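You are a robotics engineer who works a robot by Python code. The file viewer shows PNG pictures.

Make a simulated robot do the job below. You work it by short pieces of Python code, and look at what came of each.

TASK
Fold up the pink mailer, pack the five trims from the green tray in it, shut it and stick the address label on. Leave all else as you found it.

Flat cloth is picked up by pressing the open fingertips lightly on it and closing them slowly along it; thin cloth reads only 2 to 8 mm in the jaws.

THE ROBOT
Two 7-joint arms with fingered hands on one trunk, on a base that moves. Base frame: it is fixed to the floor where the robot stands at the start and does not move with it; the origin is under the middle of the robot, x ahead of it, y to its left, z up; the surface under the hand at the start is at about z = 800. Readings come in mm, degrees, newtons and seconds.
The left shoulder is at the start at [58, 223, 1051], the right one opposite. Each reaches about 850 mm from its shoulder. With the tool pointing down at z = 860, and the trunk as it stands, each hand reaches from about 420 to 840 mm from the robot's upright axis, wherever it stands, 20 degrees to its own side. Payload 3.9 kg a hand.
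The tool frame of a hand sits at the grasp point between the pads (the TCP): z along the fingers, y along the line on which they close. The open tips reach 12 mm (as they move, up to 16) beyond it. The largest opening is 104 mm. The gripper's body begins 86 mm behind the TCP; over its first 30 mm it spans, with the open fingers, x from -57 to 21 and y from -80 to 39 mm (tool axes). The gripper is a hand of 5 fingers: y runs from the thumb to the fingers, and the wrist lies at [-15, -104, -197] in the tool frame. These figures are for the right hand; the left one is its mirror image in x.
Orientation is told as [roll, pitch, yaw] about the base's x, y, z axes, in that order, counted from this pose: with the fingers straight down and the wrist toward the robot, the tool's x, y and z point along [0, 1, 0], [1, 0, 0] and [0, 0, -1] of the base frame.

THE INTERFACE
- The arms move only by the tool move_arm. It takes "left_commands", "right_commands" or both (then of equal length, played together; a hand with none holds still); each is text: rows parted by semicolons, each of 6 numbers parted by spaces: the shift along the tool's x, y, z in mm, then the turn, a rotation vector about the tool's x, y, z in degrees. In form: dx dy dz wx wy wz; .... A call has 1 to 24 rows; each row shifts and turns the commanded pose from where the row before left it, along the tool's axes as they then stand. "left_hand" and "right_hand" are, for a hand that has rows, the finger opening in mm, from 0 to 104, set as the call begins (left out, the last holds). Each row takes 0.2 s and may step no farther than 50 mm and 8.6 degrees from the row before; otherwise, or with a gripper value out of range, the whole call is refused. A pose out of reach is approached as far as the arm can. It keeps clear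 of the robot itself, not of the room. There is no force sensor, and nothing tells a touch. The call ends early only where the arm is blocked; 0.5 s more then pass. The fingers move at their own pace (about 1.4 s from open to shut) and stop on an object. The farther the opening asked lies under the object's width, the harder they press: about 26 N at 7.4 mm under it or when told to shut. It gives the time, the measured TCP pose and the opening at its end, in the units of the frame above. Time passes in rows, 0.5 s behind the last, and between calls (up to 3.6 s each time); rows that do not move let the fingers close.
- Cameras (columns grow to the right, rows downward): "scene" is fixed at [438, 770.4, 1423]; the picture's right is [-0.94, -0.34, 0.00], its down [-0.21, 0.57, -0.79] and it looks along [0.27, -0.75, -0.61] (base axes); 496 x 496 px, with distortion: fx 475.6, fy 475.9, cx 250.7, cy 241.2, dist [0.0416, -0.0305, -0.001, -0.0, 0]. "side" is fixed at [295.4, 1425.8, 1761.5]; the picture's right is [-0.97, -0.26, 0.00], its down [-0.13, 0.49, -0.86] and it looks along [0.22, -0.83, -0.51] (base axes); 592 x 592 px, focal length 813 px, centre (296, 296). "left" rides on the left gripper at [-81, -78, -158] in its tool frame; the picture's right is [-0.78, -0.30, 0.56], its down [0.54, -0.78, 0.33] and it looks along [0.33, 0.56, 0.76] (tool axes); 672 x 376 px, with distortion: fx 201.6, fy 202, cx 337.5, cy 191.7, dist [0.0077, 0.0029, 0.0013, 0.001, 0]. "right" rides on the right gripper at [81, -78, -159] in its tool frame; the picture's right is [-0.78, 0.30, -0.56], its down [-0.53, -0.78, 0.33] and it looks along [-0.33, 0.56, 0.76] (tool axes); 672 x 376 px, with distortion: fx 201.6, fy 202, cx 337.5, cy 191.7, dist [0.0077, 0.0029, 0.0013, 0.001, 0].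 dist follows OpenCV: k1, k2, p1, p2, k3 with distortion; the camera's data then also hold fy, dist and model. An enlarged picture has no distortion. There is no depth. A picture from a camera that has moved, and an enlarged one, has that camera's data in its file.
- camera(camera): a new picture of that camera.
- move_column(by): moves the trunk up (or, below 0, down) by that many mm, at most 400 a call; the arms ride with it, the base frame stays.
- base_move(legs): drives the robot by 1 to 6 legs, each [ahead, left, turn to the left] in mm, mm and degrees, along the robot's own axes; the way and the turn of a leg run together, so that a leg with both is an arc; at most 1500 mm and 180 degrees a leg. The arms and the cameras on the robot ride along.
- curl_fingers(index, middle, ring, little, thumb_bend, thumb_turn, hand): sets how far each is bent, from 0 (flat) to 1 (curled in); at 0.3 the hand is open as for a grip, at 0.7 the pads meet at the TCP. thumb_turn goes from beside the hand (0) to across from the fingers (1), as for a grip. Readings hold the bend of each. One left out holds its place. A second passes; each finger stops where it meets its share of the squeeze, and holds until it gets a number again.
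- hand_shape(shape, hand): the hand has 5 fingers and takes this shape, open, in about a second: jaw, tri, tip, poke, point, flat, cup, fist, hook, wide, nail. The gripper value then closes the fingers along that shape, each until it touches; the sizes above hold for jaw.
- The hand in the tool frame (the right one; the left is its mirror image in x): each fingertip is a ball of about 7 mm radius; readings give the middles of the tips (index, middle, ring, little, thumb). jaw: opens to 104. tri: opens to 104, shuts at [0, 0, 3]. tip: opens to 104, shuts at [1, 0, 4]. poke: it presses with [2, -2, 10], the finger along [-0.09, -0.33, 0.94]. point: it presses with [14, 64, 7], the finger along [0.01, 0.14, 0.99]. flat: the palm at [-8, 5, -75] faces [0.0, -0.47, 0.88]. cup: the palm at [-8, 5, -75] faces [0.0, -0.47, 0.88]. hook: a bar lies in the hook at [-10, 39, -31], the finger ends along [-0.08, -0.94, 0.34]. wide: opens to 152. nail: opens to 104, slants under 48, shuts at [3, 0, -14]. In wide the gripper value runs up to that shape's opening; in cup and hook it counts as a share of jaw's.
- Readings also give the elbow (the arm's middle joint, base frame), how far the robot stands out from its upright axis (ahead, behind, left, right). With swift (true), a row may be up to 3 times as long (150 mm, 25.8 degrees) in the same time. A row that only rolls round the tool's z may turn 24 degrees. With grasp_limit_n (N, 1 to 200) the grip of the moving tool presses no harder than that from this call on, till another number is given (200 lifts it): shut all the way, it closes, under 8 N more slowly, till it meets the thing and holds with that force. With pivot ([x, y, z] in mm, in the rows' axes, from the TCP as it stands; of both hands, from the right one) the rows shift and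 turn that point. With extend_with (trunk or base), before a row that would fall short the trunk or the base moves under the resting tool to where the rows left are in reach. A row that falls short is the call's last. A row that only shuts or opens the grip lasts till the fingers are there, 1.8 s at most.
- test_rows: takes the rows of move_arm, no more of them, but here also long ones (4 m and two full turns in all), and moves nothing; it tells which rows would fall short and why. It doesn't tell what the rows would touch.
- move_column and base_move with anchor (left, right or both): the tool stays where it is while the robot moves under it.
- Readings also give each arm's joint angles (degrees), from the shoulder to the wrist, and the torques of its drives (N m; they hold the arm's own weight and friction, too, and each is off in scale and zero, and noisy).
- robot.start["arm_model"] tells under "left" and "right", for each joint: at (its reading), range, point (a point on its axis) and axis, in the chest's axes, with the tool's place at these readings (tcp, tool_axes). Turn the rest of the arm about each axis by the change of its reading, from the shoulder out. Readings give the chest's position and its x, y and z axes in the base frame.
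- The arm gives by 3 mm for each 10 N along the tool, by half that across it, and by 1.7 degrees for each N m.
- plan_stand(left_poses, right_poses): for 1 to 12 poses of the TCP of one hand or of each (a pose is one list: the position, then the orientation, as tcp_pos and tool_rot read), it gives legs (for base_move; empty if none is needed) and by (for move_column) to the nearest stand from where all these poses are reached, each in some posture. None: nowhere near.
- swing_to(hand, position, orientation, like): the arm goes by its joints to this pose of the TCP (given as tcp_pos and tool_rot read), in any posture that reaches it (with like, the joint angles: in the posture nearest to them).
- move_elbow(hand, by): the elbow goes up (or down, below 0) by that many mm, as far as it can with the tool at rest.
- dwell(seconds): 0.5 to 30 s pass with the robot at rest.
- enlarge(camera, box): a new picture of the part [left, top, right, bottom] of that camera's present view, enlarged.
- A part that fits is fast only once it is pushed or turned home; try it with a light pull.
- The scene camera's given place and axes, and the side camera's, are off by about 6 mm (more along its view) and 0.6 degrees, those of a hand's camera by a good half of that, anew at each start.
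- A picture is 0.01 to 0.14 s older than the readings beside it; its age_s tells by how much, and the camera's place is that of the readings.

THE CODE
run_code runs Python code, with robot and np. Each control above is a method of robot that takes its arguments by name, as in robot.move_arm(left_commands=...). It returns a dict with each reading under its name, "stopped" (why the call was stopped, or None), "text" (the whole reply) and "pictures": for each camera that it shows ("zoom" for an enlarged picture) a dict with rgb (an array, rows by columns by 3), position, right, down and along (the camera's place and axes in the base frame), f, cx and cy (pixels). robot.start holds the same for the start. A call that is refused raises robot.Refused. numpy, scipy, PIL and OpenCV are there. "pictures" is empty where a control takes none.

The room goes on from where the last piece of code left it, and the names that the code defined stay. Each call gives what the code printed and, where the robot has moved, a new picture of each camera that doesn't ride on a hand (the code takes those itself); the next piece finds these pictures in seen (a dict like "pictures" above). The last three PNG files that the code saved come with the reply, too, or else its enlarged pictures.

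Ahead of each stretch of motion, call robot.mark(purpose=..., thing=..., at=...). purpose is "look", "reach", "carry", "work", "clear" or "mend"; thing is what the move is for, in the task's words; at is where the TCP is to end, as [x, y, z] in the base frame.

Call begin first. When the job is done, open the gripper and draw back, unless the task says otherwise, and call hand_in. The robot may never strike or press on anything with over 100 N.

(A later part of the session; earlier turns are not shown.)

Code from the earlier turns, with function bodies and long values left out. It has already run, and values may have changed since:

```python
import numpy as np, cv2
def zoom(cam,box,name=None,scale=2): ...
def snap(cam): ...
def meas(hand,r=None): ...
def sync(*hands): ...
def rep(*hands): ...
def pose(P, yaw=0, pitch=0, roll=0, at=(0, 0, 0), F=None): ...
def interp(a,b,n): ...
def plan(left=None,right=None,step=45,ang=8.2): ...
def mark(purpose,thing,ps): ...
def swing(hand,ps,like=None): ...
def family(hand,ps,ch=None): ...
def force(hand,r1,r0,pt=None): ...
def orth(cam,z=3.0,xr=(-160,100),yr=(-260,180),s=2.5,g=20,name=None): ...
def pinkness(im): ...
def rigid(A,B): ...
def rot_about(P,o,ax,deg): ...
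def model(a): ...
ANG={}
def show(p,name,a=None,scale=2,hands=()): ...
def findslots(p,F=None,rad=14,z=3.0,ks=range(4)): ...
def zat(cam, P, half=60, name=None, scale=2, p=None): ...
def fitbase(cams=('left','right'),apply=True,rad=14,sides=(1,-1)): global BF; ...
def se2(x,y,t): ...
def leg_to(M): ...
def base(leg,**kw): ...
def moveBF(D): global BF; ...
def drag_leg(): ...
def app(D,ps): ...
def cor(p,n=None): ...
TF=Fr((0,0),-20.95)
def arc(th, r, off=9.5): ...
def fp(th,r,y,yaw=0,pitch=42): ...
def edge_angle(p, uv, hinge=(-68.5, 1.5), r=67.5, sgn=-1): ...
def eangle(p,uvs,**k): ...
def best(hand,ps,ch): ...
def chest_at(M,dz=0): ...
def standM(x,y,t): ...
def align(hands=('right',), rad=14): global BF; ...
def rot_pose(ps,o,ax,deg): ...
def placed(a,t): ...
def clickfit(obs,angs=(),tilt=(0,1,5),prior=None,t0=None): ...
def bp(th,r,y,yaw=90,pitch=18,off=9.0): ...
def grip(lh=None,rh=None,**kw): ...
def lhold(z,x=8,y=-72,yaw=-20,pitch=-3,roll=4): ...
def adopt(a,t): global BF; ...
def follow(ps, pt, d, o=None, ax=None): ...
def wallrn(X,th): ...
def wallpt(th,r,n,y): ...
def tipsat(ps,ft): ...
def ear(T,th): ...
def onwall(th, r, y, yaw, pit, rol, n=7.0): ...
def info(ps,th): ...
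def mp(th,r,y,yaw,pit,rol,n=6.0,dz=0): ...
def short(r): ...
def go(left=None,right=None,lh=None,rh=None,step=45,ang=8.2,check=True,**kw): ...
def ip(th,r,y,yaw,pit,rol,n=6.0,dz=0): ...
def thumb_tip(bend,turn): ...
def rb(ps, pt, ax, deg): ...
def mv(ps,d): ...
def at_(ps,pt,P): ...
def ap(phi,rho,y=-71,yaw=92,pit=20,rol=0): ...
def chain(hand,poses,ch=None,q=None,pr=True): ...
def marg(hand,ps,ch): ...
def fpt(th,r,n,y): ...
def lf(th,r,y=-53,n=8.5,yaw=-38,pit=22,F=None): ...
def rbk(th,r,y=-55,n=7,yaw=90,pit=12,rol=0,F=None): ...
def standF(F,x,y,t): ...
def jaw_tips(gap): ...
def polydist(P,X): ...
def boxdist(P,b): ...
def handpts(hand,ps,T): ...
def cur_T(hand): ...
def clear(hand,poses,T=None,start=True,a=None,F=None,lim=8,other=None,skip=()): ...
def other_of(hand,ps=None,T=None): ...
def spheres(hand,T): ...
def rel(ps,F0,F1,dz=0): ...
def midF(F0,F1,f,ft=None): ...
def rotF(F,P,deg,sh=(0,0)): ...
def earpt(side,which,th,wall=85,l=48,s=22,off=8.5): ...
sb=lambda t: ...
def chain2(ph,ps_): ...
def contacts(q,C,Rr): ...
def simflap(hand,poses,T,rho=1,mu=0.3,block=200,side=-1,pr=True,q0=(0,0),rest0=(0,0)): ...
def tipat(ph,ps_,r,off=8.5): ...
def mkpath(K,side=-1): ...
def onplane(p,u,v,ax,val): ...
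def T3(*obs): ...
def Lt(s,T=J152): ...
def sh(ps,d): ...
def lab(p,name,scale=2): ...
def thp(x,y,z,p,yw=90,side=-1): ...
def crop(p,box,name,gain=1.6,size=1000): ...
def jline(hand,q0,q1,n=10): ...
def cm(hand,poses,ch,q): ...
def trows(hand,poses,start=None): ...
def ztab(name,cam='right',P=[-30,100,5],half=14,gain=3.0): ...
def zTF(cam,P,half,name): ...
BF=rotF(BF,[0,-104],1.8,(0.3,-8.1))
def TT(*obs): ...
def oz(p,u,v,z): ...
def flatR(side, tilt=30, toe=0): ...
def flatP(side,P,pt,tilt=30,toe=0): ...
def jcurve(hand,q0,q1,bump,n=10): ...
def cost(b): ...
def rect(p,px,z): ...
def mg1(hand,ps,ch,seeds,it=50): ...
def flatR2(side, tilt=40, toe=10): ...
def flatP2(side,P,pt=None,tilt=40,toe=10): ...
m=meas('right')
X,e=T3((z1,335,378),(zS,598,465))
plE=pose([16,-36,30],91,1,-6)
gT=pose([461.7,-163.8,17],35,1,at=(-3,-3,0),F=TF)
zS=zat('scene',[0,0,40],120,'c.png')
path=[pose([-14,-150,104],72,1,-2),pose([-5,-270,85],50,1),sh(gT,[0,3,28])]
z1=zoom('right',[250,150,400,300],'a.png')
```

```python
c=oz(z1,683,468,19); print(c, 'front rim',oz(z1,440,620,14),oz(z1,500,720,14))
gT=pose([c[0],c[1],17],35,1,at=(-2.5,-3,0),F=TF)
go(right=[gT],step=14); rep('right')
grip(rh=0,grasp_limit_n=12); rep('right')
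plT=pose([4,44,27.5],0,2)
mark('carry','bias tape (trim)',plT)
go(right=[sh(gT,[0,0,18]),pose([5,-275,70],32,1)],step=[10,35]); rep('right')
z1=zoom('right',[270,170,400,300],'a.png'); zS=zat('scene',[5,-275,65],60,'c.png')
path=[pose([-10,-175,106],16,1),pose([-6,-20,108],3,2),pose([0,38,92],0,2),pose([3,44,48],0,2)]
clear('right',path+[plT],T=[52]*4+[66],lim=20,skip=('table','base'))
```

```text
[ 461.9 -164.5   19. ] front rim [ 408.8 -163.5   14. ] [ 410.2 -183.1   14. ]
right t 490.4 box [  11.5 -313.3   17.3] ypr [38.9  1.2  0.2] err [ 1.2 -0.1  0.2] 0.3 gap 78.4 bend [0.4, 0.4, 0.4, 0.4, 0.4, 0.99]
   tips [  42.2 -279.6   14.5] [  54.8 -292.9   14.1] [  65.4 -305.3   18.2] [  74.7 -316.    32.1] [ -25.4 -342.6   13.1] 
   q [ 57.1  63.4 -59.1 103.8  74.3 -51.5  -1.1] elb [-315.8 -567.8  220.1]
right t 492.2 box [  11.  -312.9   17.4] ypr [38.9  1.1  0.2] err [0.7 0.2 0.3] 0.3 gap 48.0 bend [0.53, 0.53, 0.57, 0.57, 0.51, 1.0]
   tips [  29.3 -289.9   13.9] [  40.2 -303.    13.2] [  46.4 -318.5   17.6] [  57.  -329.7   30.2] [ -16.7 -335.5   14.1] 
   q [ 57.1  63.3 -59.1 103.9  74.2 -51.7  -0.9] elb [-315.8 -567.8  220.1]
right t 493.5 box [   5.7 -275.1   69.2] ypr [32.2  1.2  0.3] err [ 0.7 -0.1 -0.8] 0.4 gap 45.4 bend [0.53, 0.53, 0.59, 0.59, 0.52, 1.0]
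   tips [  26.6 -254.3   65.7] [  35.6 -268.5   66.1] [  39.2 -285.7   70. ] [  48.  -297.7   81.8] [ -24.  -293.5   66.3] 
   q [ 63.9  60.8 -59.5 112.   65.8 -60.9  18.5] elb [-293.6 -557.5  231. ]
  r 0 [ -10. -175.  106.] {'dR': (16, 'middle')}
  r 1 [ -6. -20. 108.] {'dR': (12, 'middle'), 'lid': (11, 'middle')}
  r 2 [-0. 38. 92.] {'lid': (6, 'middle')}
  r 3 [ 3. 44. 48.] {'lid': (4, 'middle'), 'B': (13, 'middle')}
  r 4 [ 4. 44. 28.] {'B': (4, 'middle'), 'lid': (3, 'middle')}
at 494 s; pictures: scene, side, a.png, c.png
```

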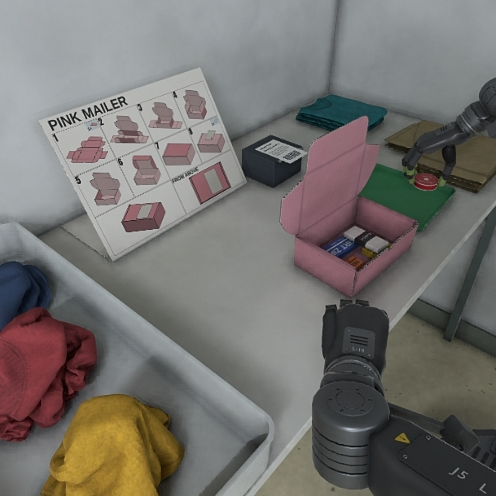

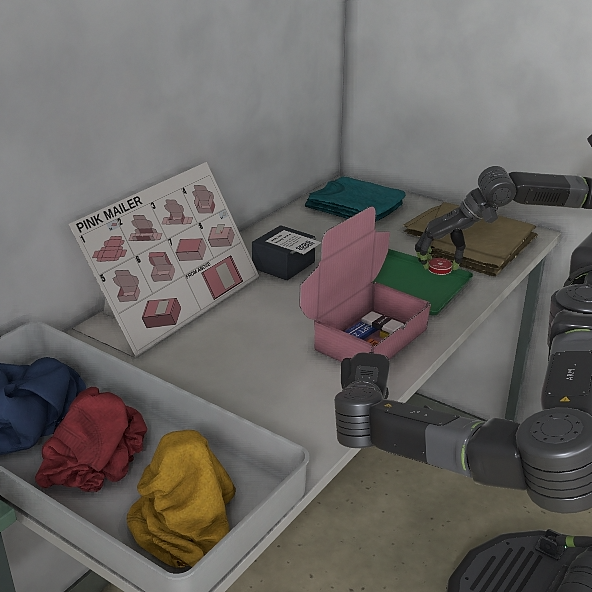

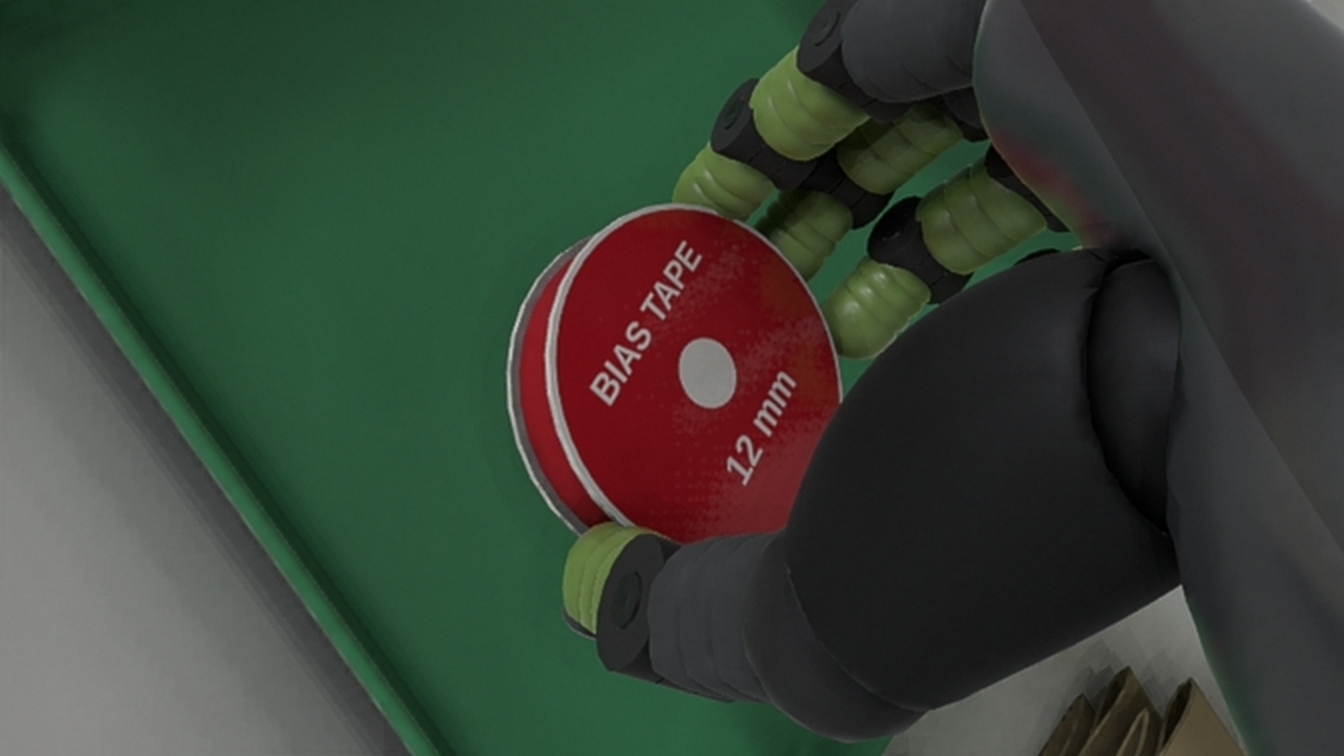

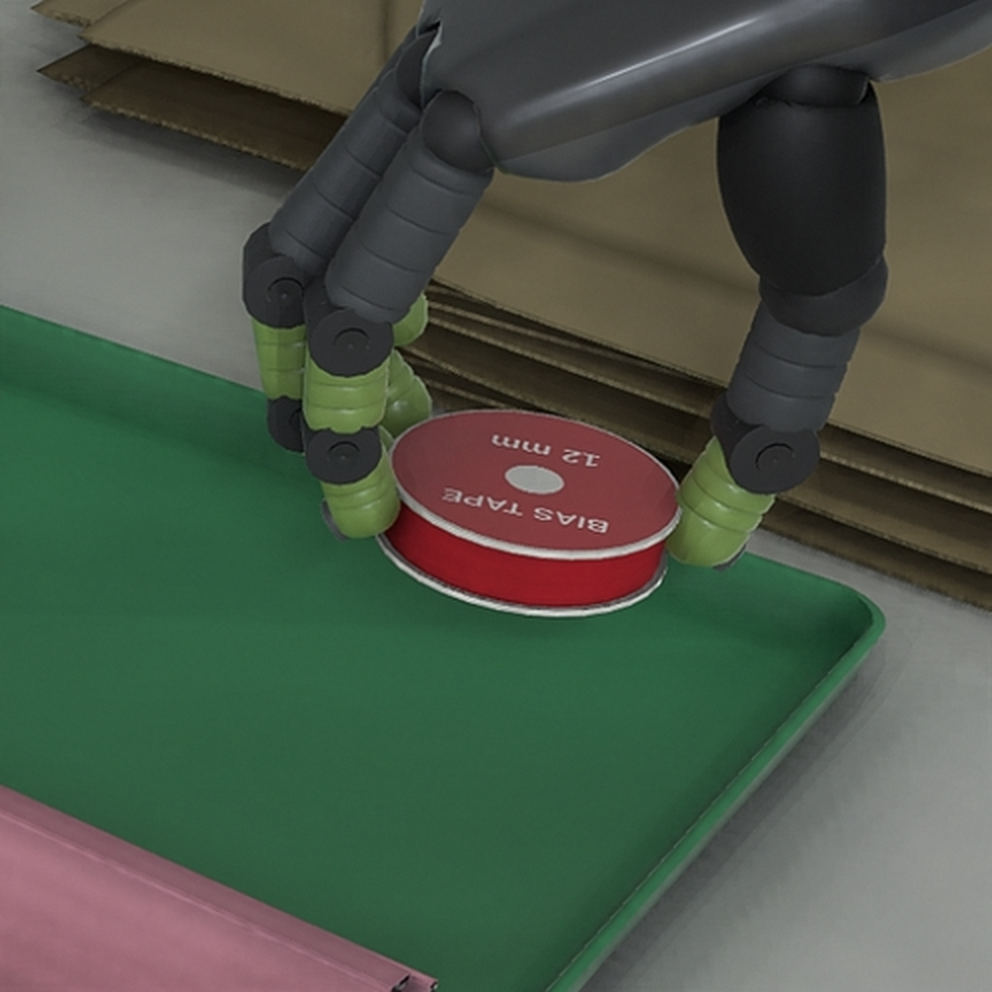

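```python
plT=pose([6,46,27.5],0,3)
ok=go(right=path+[plT],step=[45,48,40,28,11]); rep('right')
if ok:
    grip(rh=66)
    path2=[pose([4,46,52],0,4),pose([-8,35,110],0,12)]
    mark('clear','bias tape (trim)',path2[1])
    go(right=path2,step=[14,45]); z0=zoom('right',[130,40,460,350],'a.png'); zS=zat('scene',[0,0,40],120,'c.png'); rep('right')
```

```text
right t 496.6 box [ 7.2 46.7 29.1] ypr [0.2 2.9 0.2] err [1.2 0.7 1.6] 0.3 gap 45.4 bend [0.53, 0.54, 0.59, 0.59, 0.52, 1.0]
   tips [36.1 53.2 26.5] [36.2 36.4 26.9] [30.  19.9 30.7] [30.7  5.1 42.5] [-27.6  47.   24.2] 
   q [ 71.1   2.1 -78.1  88.4  25.5 -92.9  79.3] elb [-156.1 -267.4  181.2]
right t 499.6 box [ -7.1  33.7 110.5] ypr [ 0.2 12.   0.1] err [ 0.9 -1.3  0.5] 0.2 gap 66.2 bend [0.44, 0.44, 0.45, 0.45, 0.45, 0.99]
   tips [ 32.1  39.6 114.9] [ 32.6  22.4 114. ] [ 31.7   7.3 118.4] [ 31.9  -8.2 130.5] [-47.8  33.1  98.9] 
   q [  76.6    4.1  -76.6  101.1   22.8 -102.9   81.9] elb [-142.9 -279.3  212. ]
at 500 s; pictures: scene, side, a.png, c.png
```

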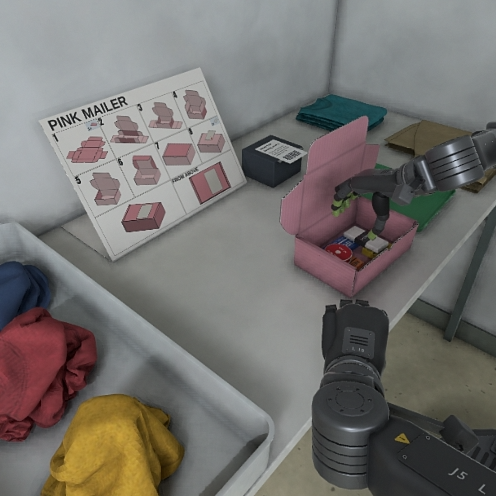

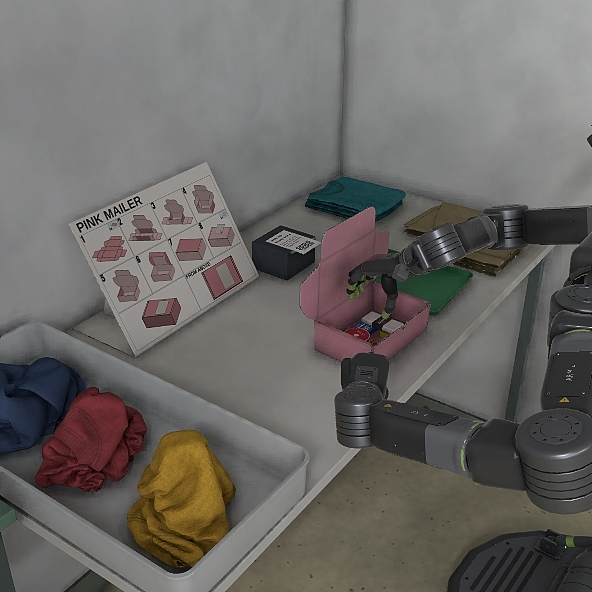

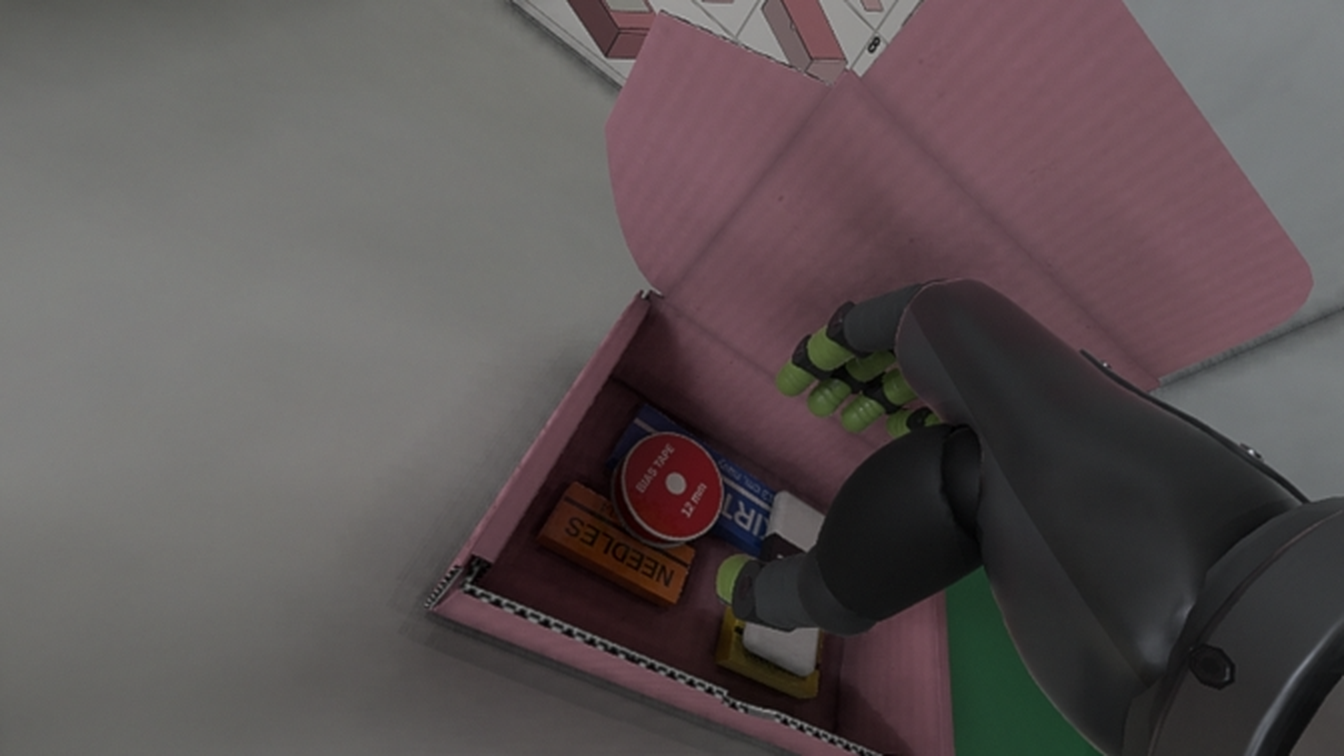

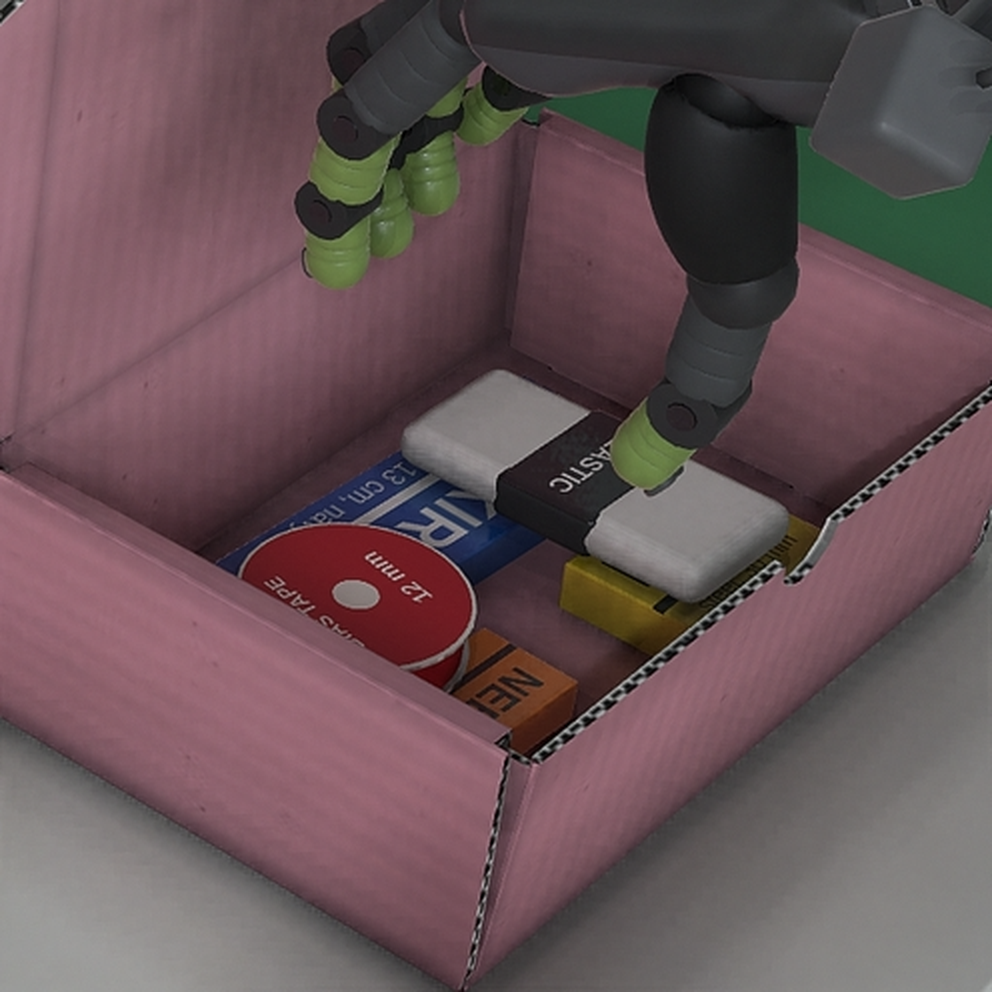

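```python
zoom('scene',[70,115,250,265],'b.png')
pL=snap('left'); lab(pL,'a.png'); zS=zat('scene',[20,0,130],190,'c.png')
```

```text
at 500 s; pictures: b.png, a.png, c.png
```

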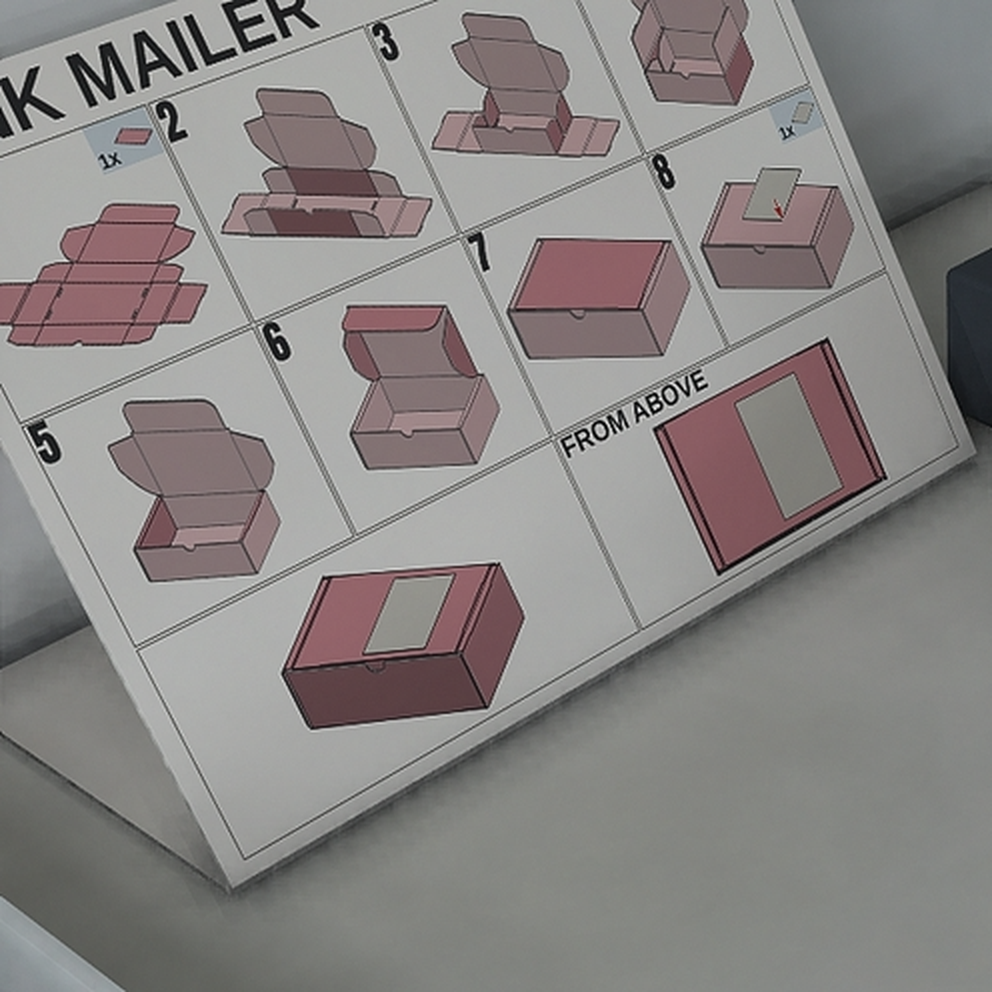

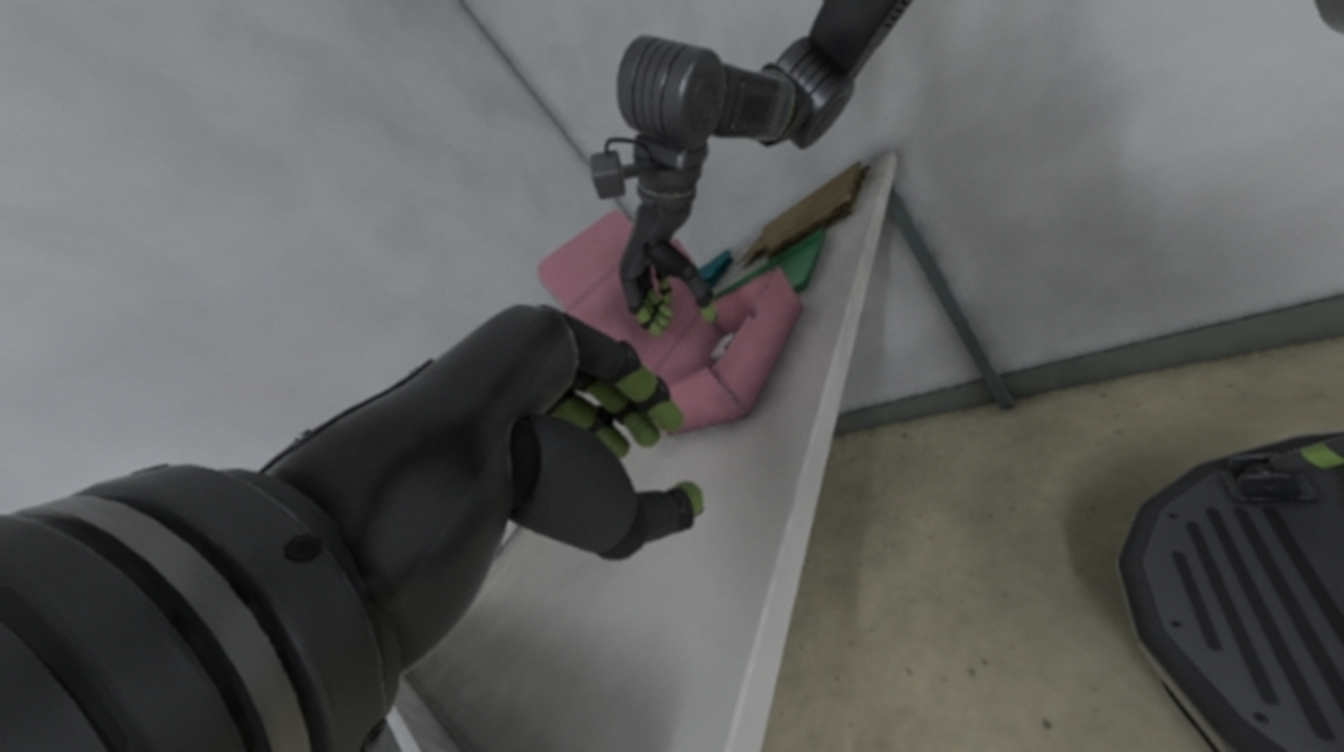

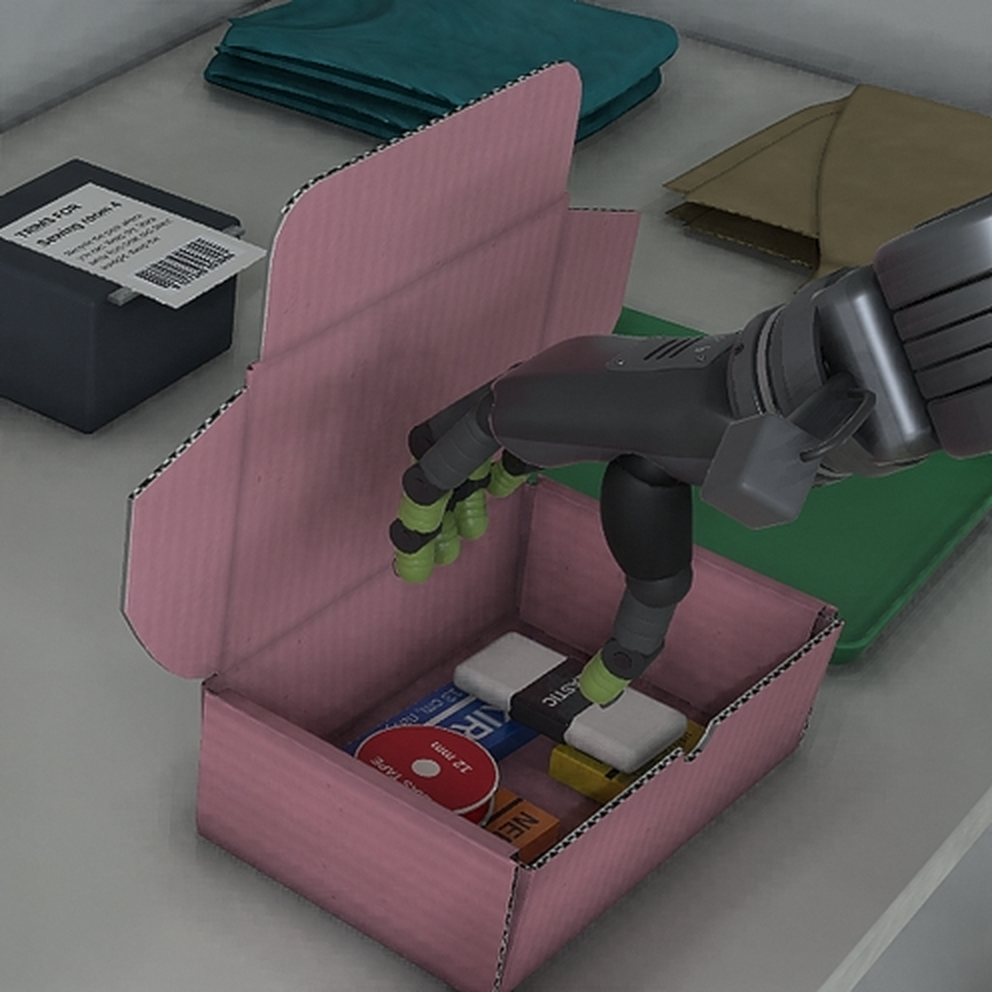

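```python
oH=[(z0,848,70,'lid',2),(z0,657,13,'dL',5),(z0,605,130,'dL',4),(z0,650,291,'B',2),(z0,466,586,'F',5),(z0,428,607,'oL',0),(z0,1161,384,'lid',1)]
oS=[(zS,250,368,'lid',2),(zS,568,194,'lid',1),(zS,131,499,'dL',5),(zS,641,212,'dR',5),(zS,122,608,'dL',4),(zS,529,867,'F',5),(zS,841,622,'F',1),(zS,196,833,'oL',3),(zS,305,187,'T',4),(zS,545,66,'T',3),(zS,210,679,'B',2)]
clickfit(oH,angs=('lid',)); clickfit(oS,angs=('lid','T'))
a,t=clickfit(oH+oS,angs=('lid','T','F','B'))
print(T3((z0,848,70),(zS,250,368)),T3((z0,657,13),(zS,131,499)),T3((z0,650,291),(zS,210,679)),T3((z0,466,586),(zS,529,867)),T3((z0,1161,384),(zS,568,194)))
```

```text
pose [ 1.3 -0.5  0.   0.   0.  -0.8] {'lid': 6.6} resid [1.2 1.1 1.9 1.6 0.8 0.9 2.3]
pose [-0.7 -1.3  0.   0.   0.  -0.4] {'lid': 6.8, 'T': -1.0} resid [1.1 0.3 1.1 0.7 0.9 1.3 0.2 1.6 1.7 6.9 3. ]
pose [ 0.9 -1.   0.   0.   0.  -0.6] {'lid': 4.2, 'T': 0.6, 'F': 84.5, 'B': 86.7} resid [1.6 1.8 1.2 2.4 0.9 2.  2.  2.  0.3 0.7 0.6 0.5 0.4 0.8 2.9 1.7 7.4 2.7]
(array([ 69. ,  96.3, 204.4]), [0.5, 0.5]) (array([ 70.8, 154.2, 176.3]), [0.5, 0.5]) (array([ 70.1, 104.4,  74.8]), [0.4, 0.4]) (array([-72.6, 103.8,  68.4]), [0.5, 0.5]) (array([ 67.4, -94.4, 205.2]), [0.0, 0.0])
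at 500 s; pictures: none, as the robot has not moved
```

```python
adopt(a,t); ANG['T']=0; m_=model(ANG); HT=m_['lid'][1].copy(); HT[1]=6; print(HT,m_['B'][1])
def tk(tau,p=None,r=42,dz=0):
    p=25+0.6*tau if p is None else p; t_=np.radians(tau)
    return pose(HT+[-r*np.sin(t_),0,r*np.cos(t_)+dz],0,p,at=(0,0,3))
app_=[pose([-15,20,190],0,30),pose([10,8,272],0,32),pose([58,6,278],0,27),tk(0)]
clear('right',app_,T=44,lim=20,skip=('table','base'))
arc=[tk(t_,dz=-1) for t_ in range(10,101,10)]
chain('right',app_+arc[2::3]+[arc[-1]])
for t_ in (50,100):
    a_=dict(ANG); a_['T']=t_; clear('right',[tk(t_)],T=3,start=None,a=a_,lim=25,skip=('base',))
P_=plan(None,app_+arc,45,8.2)['right']; print(len(P_)); r=trows('right',P_[:24])
```

```text
BF [496.7 -28.1 799. ] -25.3 TF [473.9 151.3   0. ]
[ 70.3   6.  202.9] [  72.4 -104.    69.4]
  r 0 [-15.  20. 190.] {}
  r 1 [ 10.   8. 272.] {}
  r 2 [ 58.   6. 278.] {'T': (13, 'index')}
  r 3 [ 69.   6. 248.] {'T': (15, 'little')}
r tcp [-15.  20. 190.] wrist [-204.    5.  309.] elb [-129. -289.  308.] [  94.    6.  -90.  112.   23. -107.   97.] e 0.0 mg 8
r tcp [ 10.   8. 272.] wrist [-183.   -7.  384.] elb [-146. -306.  415.] [114.   9. -94. 109.  39. -97. 100.] e 0.0 mg 18
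r tcp [ 58.   6. 278.] wrist [-124.   -9.  406.] elb [-146. -311.  415.] [114.  10. -93.  98.  44. -88.  92.] e 0.0 mg 27
r tcp [ 69.   6. 248.] wrist [-108.   -9.  382.] elb [-139. -310.  391.] [109.  10. -94.  96.  42. -87.  91.] e 0.0 mg 28
r tcp [ 47.   6. 240.] wrist [-163.   -9.  314.] elb [-131. -308.  348.] [102.  10. -96. 108.  16. -99.  99.] e 0.0 mg 16
r tcp [ 31.   6. 224.] wrist [-191.   -9.  229.] elb [-156. -307.  185.] [ 72.   9. -84. 110. -31. -99.  79.] e 0.0 mg 16
r tcp [ 25.   6. 202.] wrist [-188.   -9.  138.] elb [-233. -302.   74.] [ 47.   8. -73. 103. -70. -78.  79.] e 0.0 mg 31
r tcp [ 26.   6. 195.] wrist [-179.   -9.  108.] elb [-261. -295.   50.] [ 41.   6. -68.  98. -83. -71.  85.] e 0.0 mg 29
  r 0 [ 36.   6. 232.] {'T': (0, 'thumb')}
  r 0 [ 26.   6. 196.] {'T': (0, 'thumb')}
18
every row is in reach
right fingertips at the last pose, as now bent (base frame): [[532.0, -32.0, 1033.0], [524.0, -48.0, 1033.0], [514.0, -61.0, 1033.0], [497.0, -69.0, 1036.0], [522.0, -34.0, 951.0]]
at 500 s; pictures: scene, side
```

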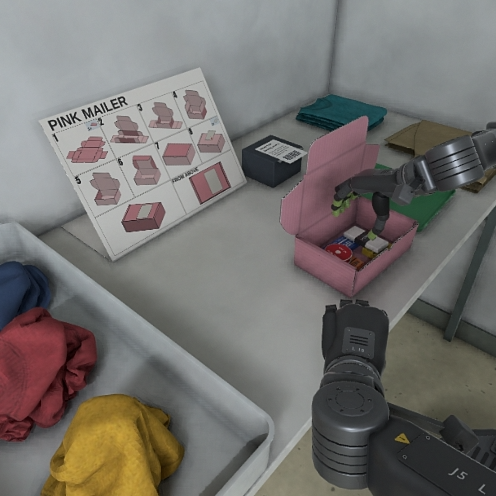

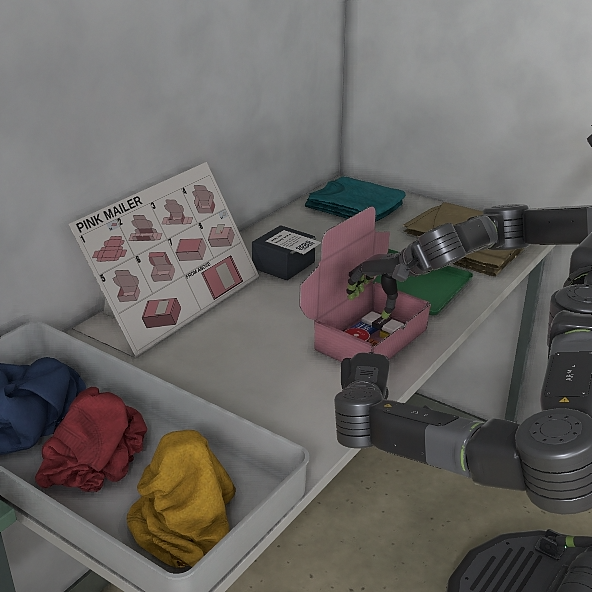

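```python
mark('reach','tuck flap of the pink mailer',app_[-1])
ok=go(right=app_,rh=44,step=[45,45,35,20]); rep('right')
z1=zoom('right',[200,90,460,330],'a.png'); zS=zat('scene',[60,0,230],110,'c.png')
```

```text
right t 502.0 box [ 68.8   6.5 246.4] ypr [-0.3 25.   0.1] err [-0.2  0.5 -1.2] 0.3 gap 44.1 bend [0.53, 0.53, 0.53, 0.53, 0.53, 1.0]
   tips [ 96.   12.4 254.8] [ 96.9  -5.1 255.1] [ 95.5 -20.5 258.9] [ 92.4 -36.6 271.4] [ 43.3   7.4 231.5] 
   q [ 89.4   7.3 -70.6  96.5  22.5 -99.1  73.3] elb [-129.3 -298.   285.3]
at 502 s; pictures: scene, side, a.png, c.png
```

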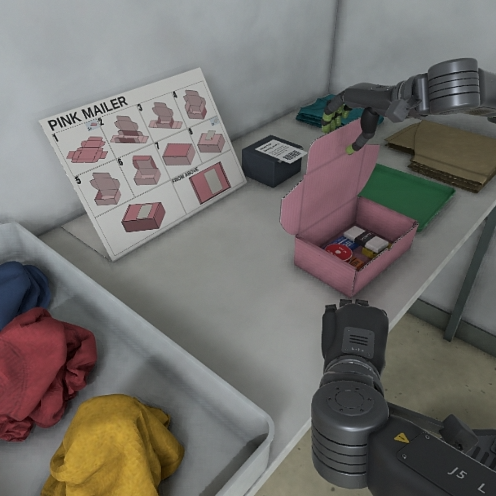

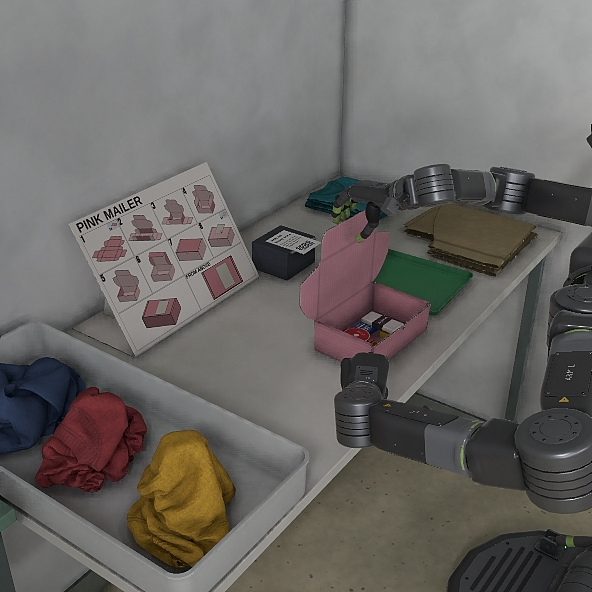

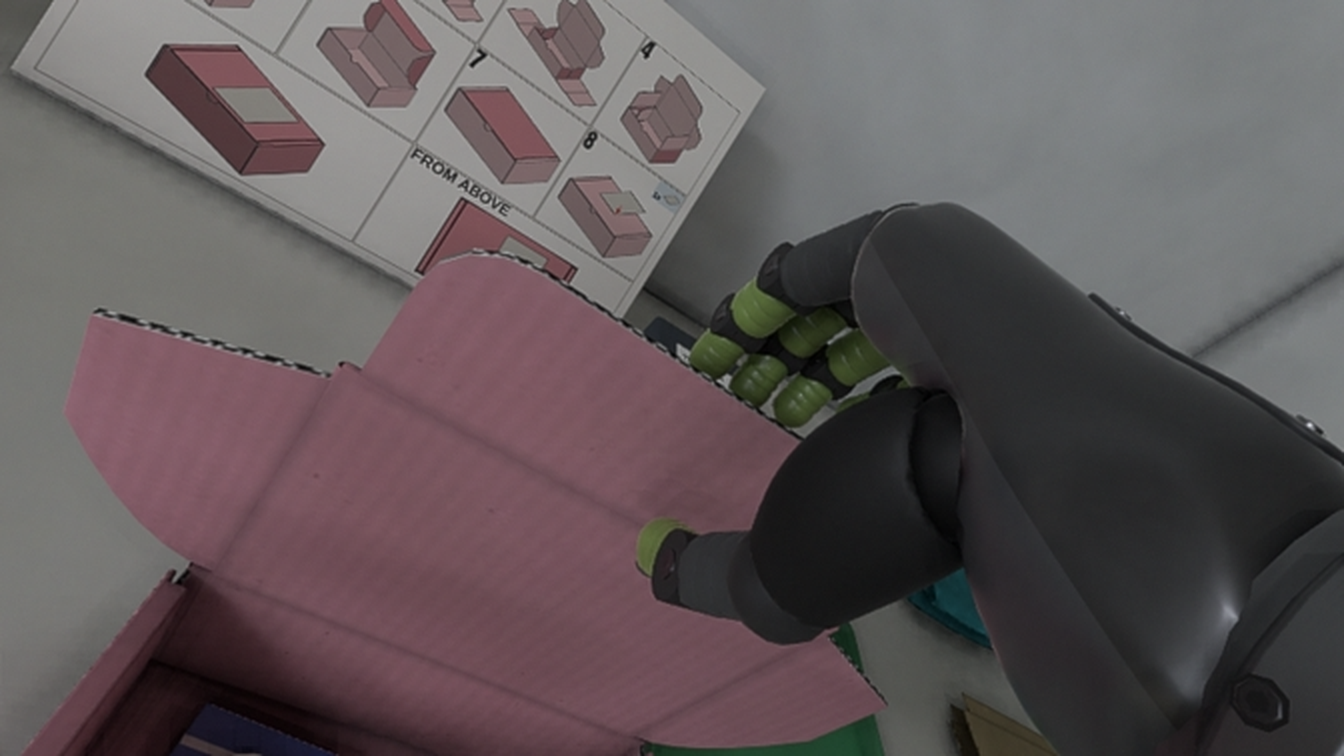

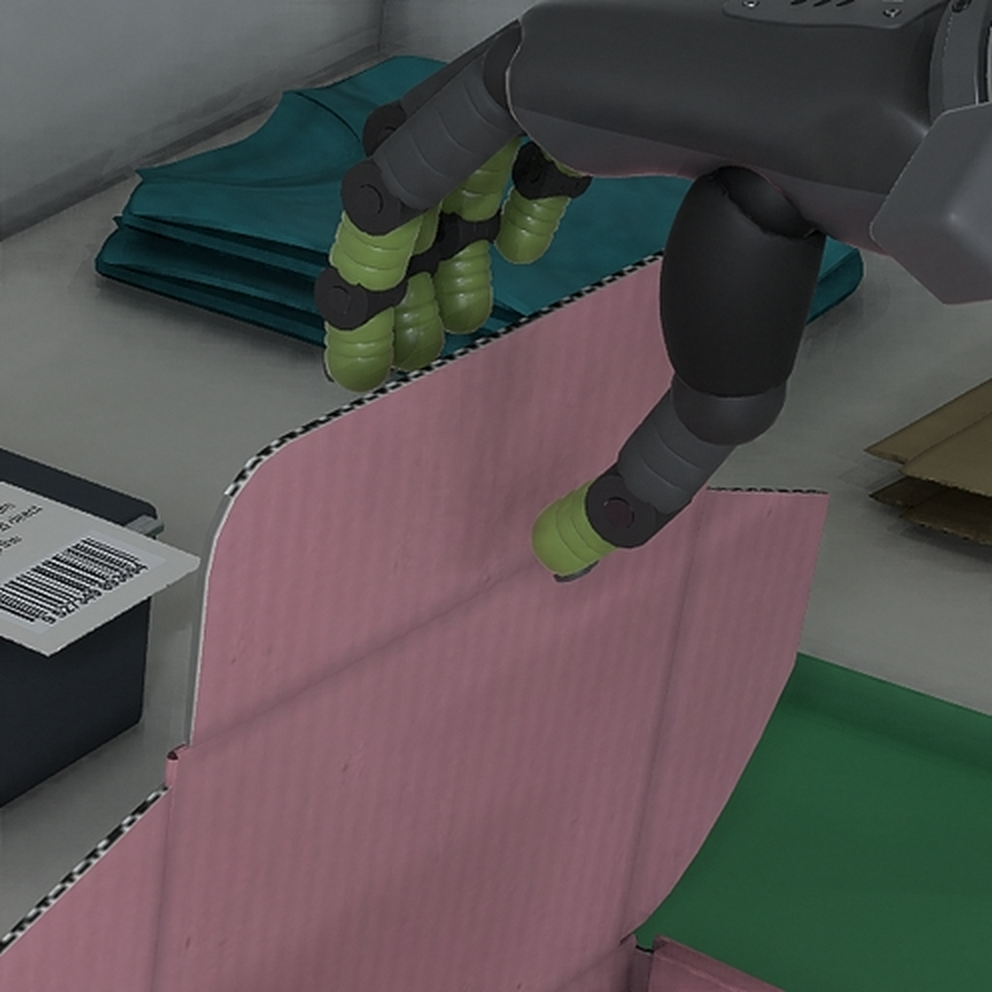

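```python
mark('work','tuck flap of the pink mailer',tk(100))
grip(rh=0,grasp_limit_n=12); rep('right')
go(right=[tk(t_,dz=-1) for t_ in (10,20,30,40,50)],step=12); rep('right')
z1=zoom('right',[200,90,460,330],'a.png'); zS=zat('scene',[30,0,160],170,'c.png')
```

```text
right t 504.9 box [ 68.8   6.2 246.7] ypr [-0.2 24.9  0. ] err [-0.3  0.2 -0.9] 0.2 gap 0.2 bend [0.71, 0.71, 0.71, 0.7, 0.69, 1.0]
   tips [ 74.3  12.6 246.4] [ 74.   -4.7 245.1] [ 71.5 -21.3 248.1] [ 71.7 -37.4 261.8] [ 60.9   5.9 239.9] 
   q [ 89.4   7.4 -70.5  96.6  22.6 -99.1  73.2] elb [-129.3 -298.   285.3]
right t 506.3 box [ 33.2   5.2 233.5] ypr [ 0.1 55.   0.2] err [-2.5 -0.8  2.9] 0.3 gap 0.2 bend [0.7, 0.71, 0.71, 0.7, 0.69, 1.0]
   tips [ 40.4  10.6 236.8] [ 39.3  -5.1 234.5] [ 35.  -22.3 236. ] [ 28.5 -38.5 248.1] [ 31.1   5.2 224.4] 
   q [  85.6    9.9  -90.5  111.5  -12.3 -104.    88.2] elb [-131.7 -309.5  255.9]
at 506 s; pictures: scene, side, a.png, c.png
```

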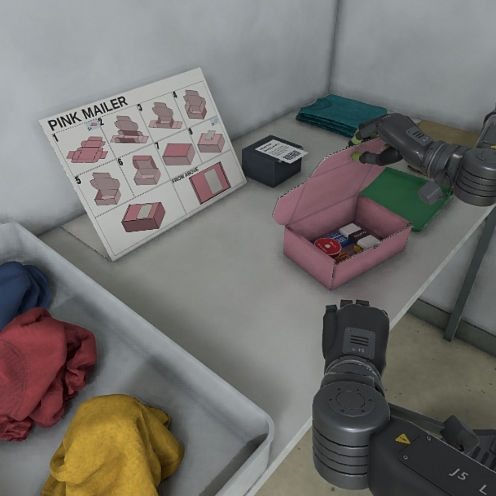

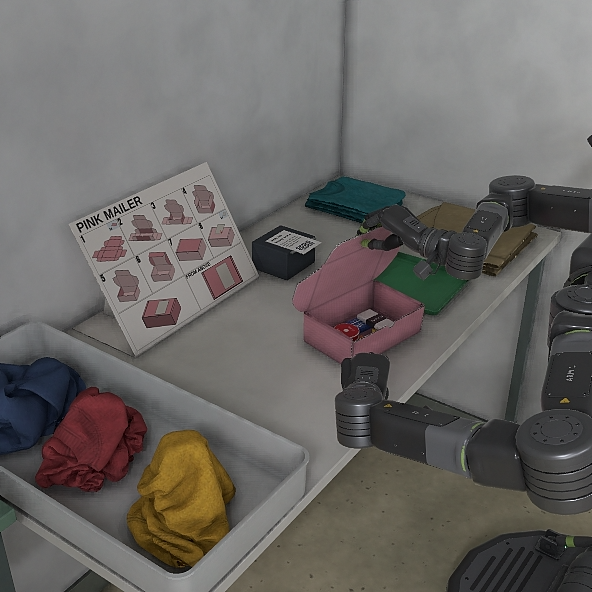

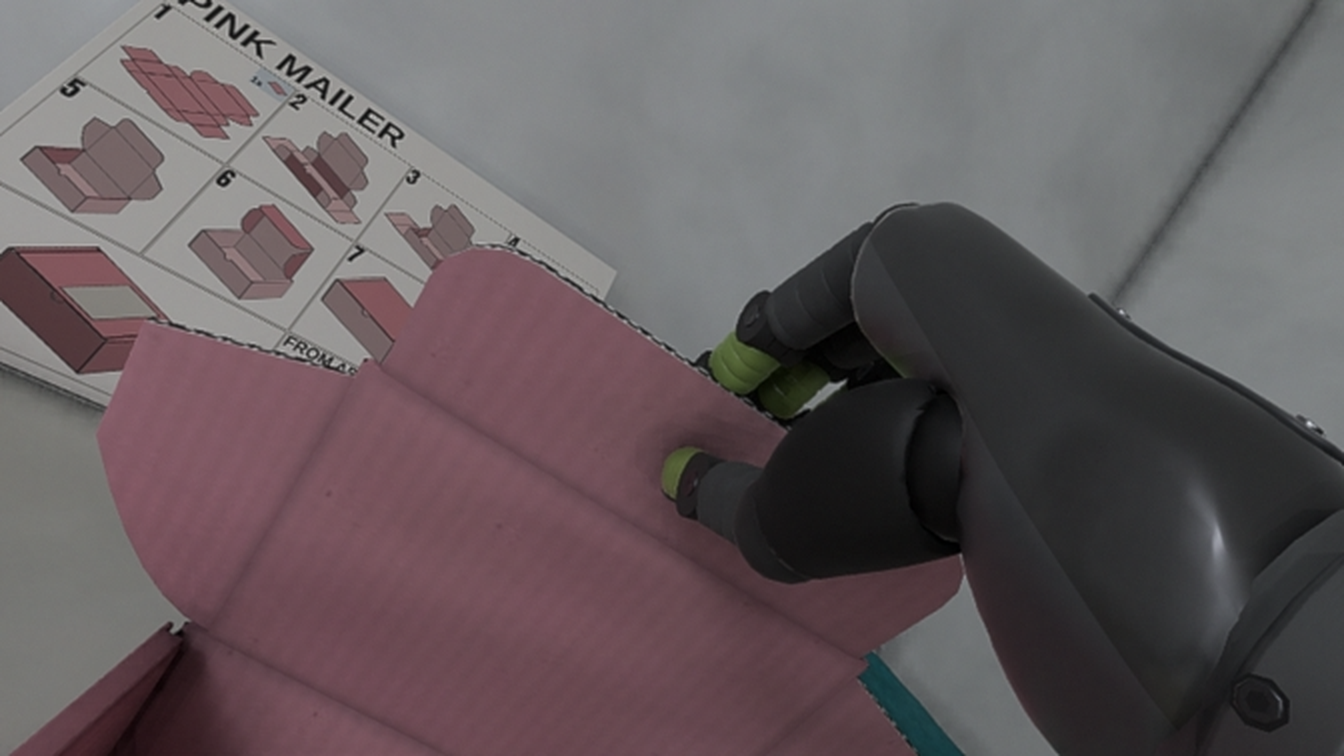

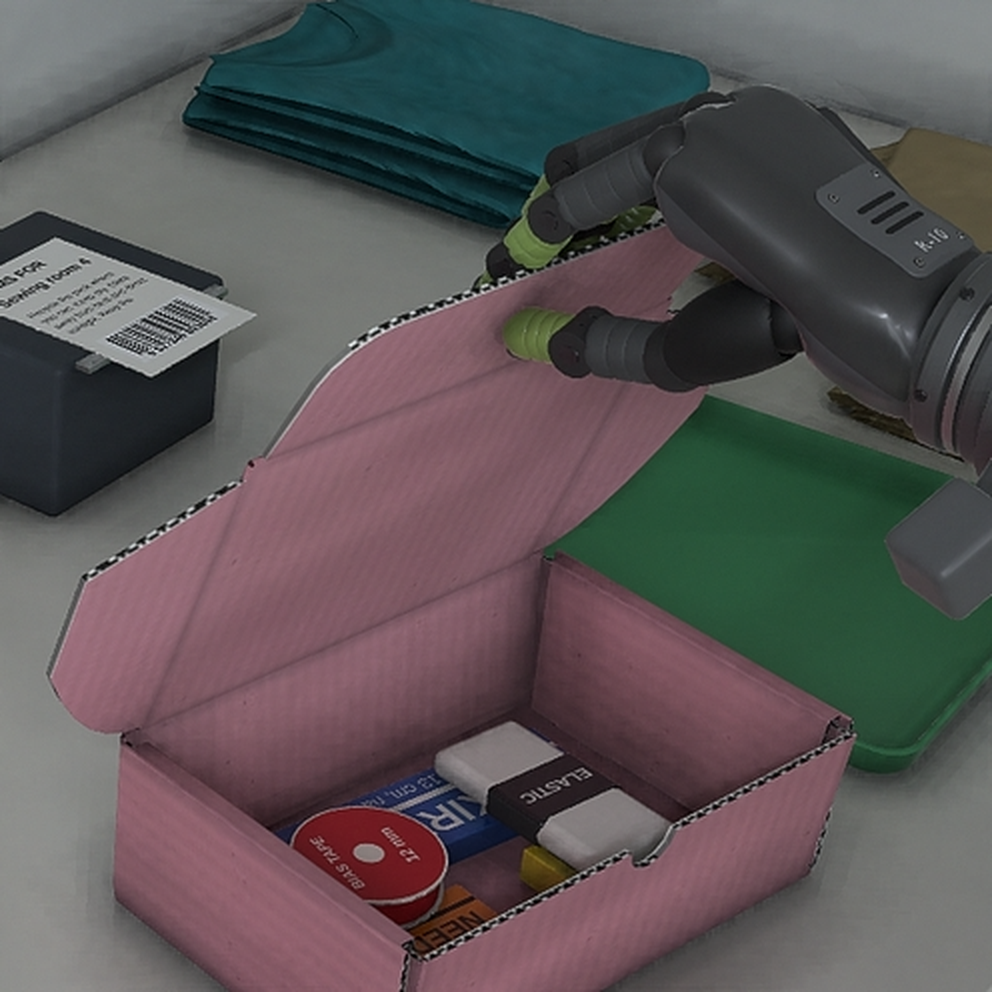

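```python
oH=[(z1,366,360,'lid',2),(z1,145,322,'dL',5),(z1,97,437,'dL',4),(z1,178,622,'B',2),(z1,866,668,'lid',1),(z1,512,247,'T',4)]
oS=[(zS,249,463,'lid',2),(zS,83,582,'dL',5),(zS,50,678,'dL',4),(zS,419,962,'F',5),(zS,854,735,'F',1),(zS,114,898,'oL',3),(zS,130,734,'B',2),(zS,372,332,'T',4),(zS,810,866,'F',0)]
a,t=clickfit(oH+oS,angs=('lid','T','F','B'),t0=[25,0,0,0,0,0])
adopt(a,t); show(z1,'a.png'); show(zS,'c.png'); rep('right')
```

```text
pose [18.7  2.6  0.   0.   0.  -9.2] {'lid': 22.0, 'T': 13.2, 'F': 85.8, 'B': 85.9} resid [1.1 2.7 2.3 5.3 1.9 1.7 1.8 1.2 0.7 0.7 1.  0.5 2.1 3.4 6.1]
BF [514.7 -33.7 799. ] -34.5 TF [492.7 152.6   0. ]
right t 506.3 box [ 13.9   4.8 233.5] ypr [ 9.3 55.   0.2] err [-2.3 -1.2  2.9] 0.3 gap 0.2 bend [0.7, 0.71, 0.71, 0.7, 0.69, 1.0]
   tips [ 20.1  11.3 236.8] [ 21.6  -4.4 234.5] [ 20.1 -22.  236. ] [ 16.2 -39.  248.1] [ 11.9   4.5 224.4] 
   q [  85.6    9.9  -90.5  111.5  -12.3 -104.    88.2] elb [ -98.7 -332.1  255.9]
at 506 s; pictures: a.png, c.png
```

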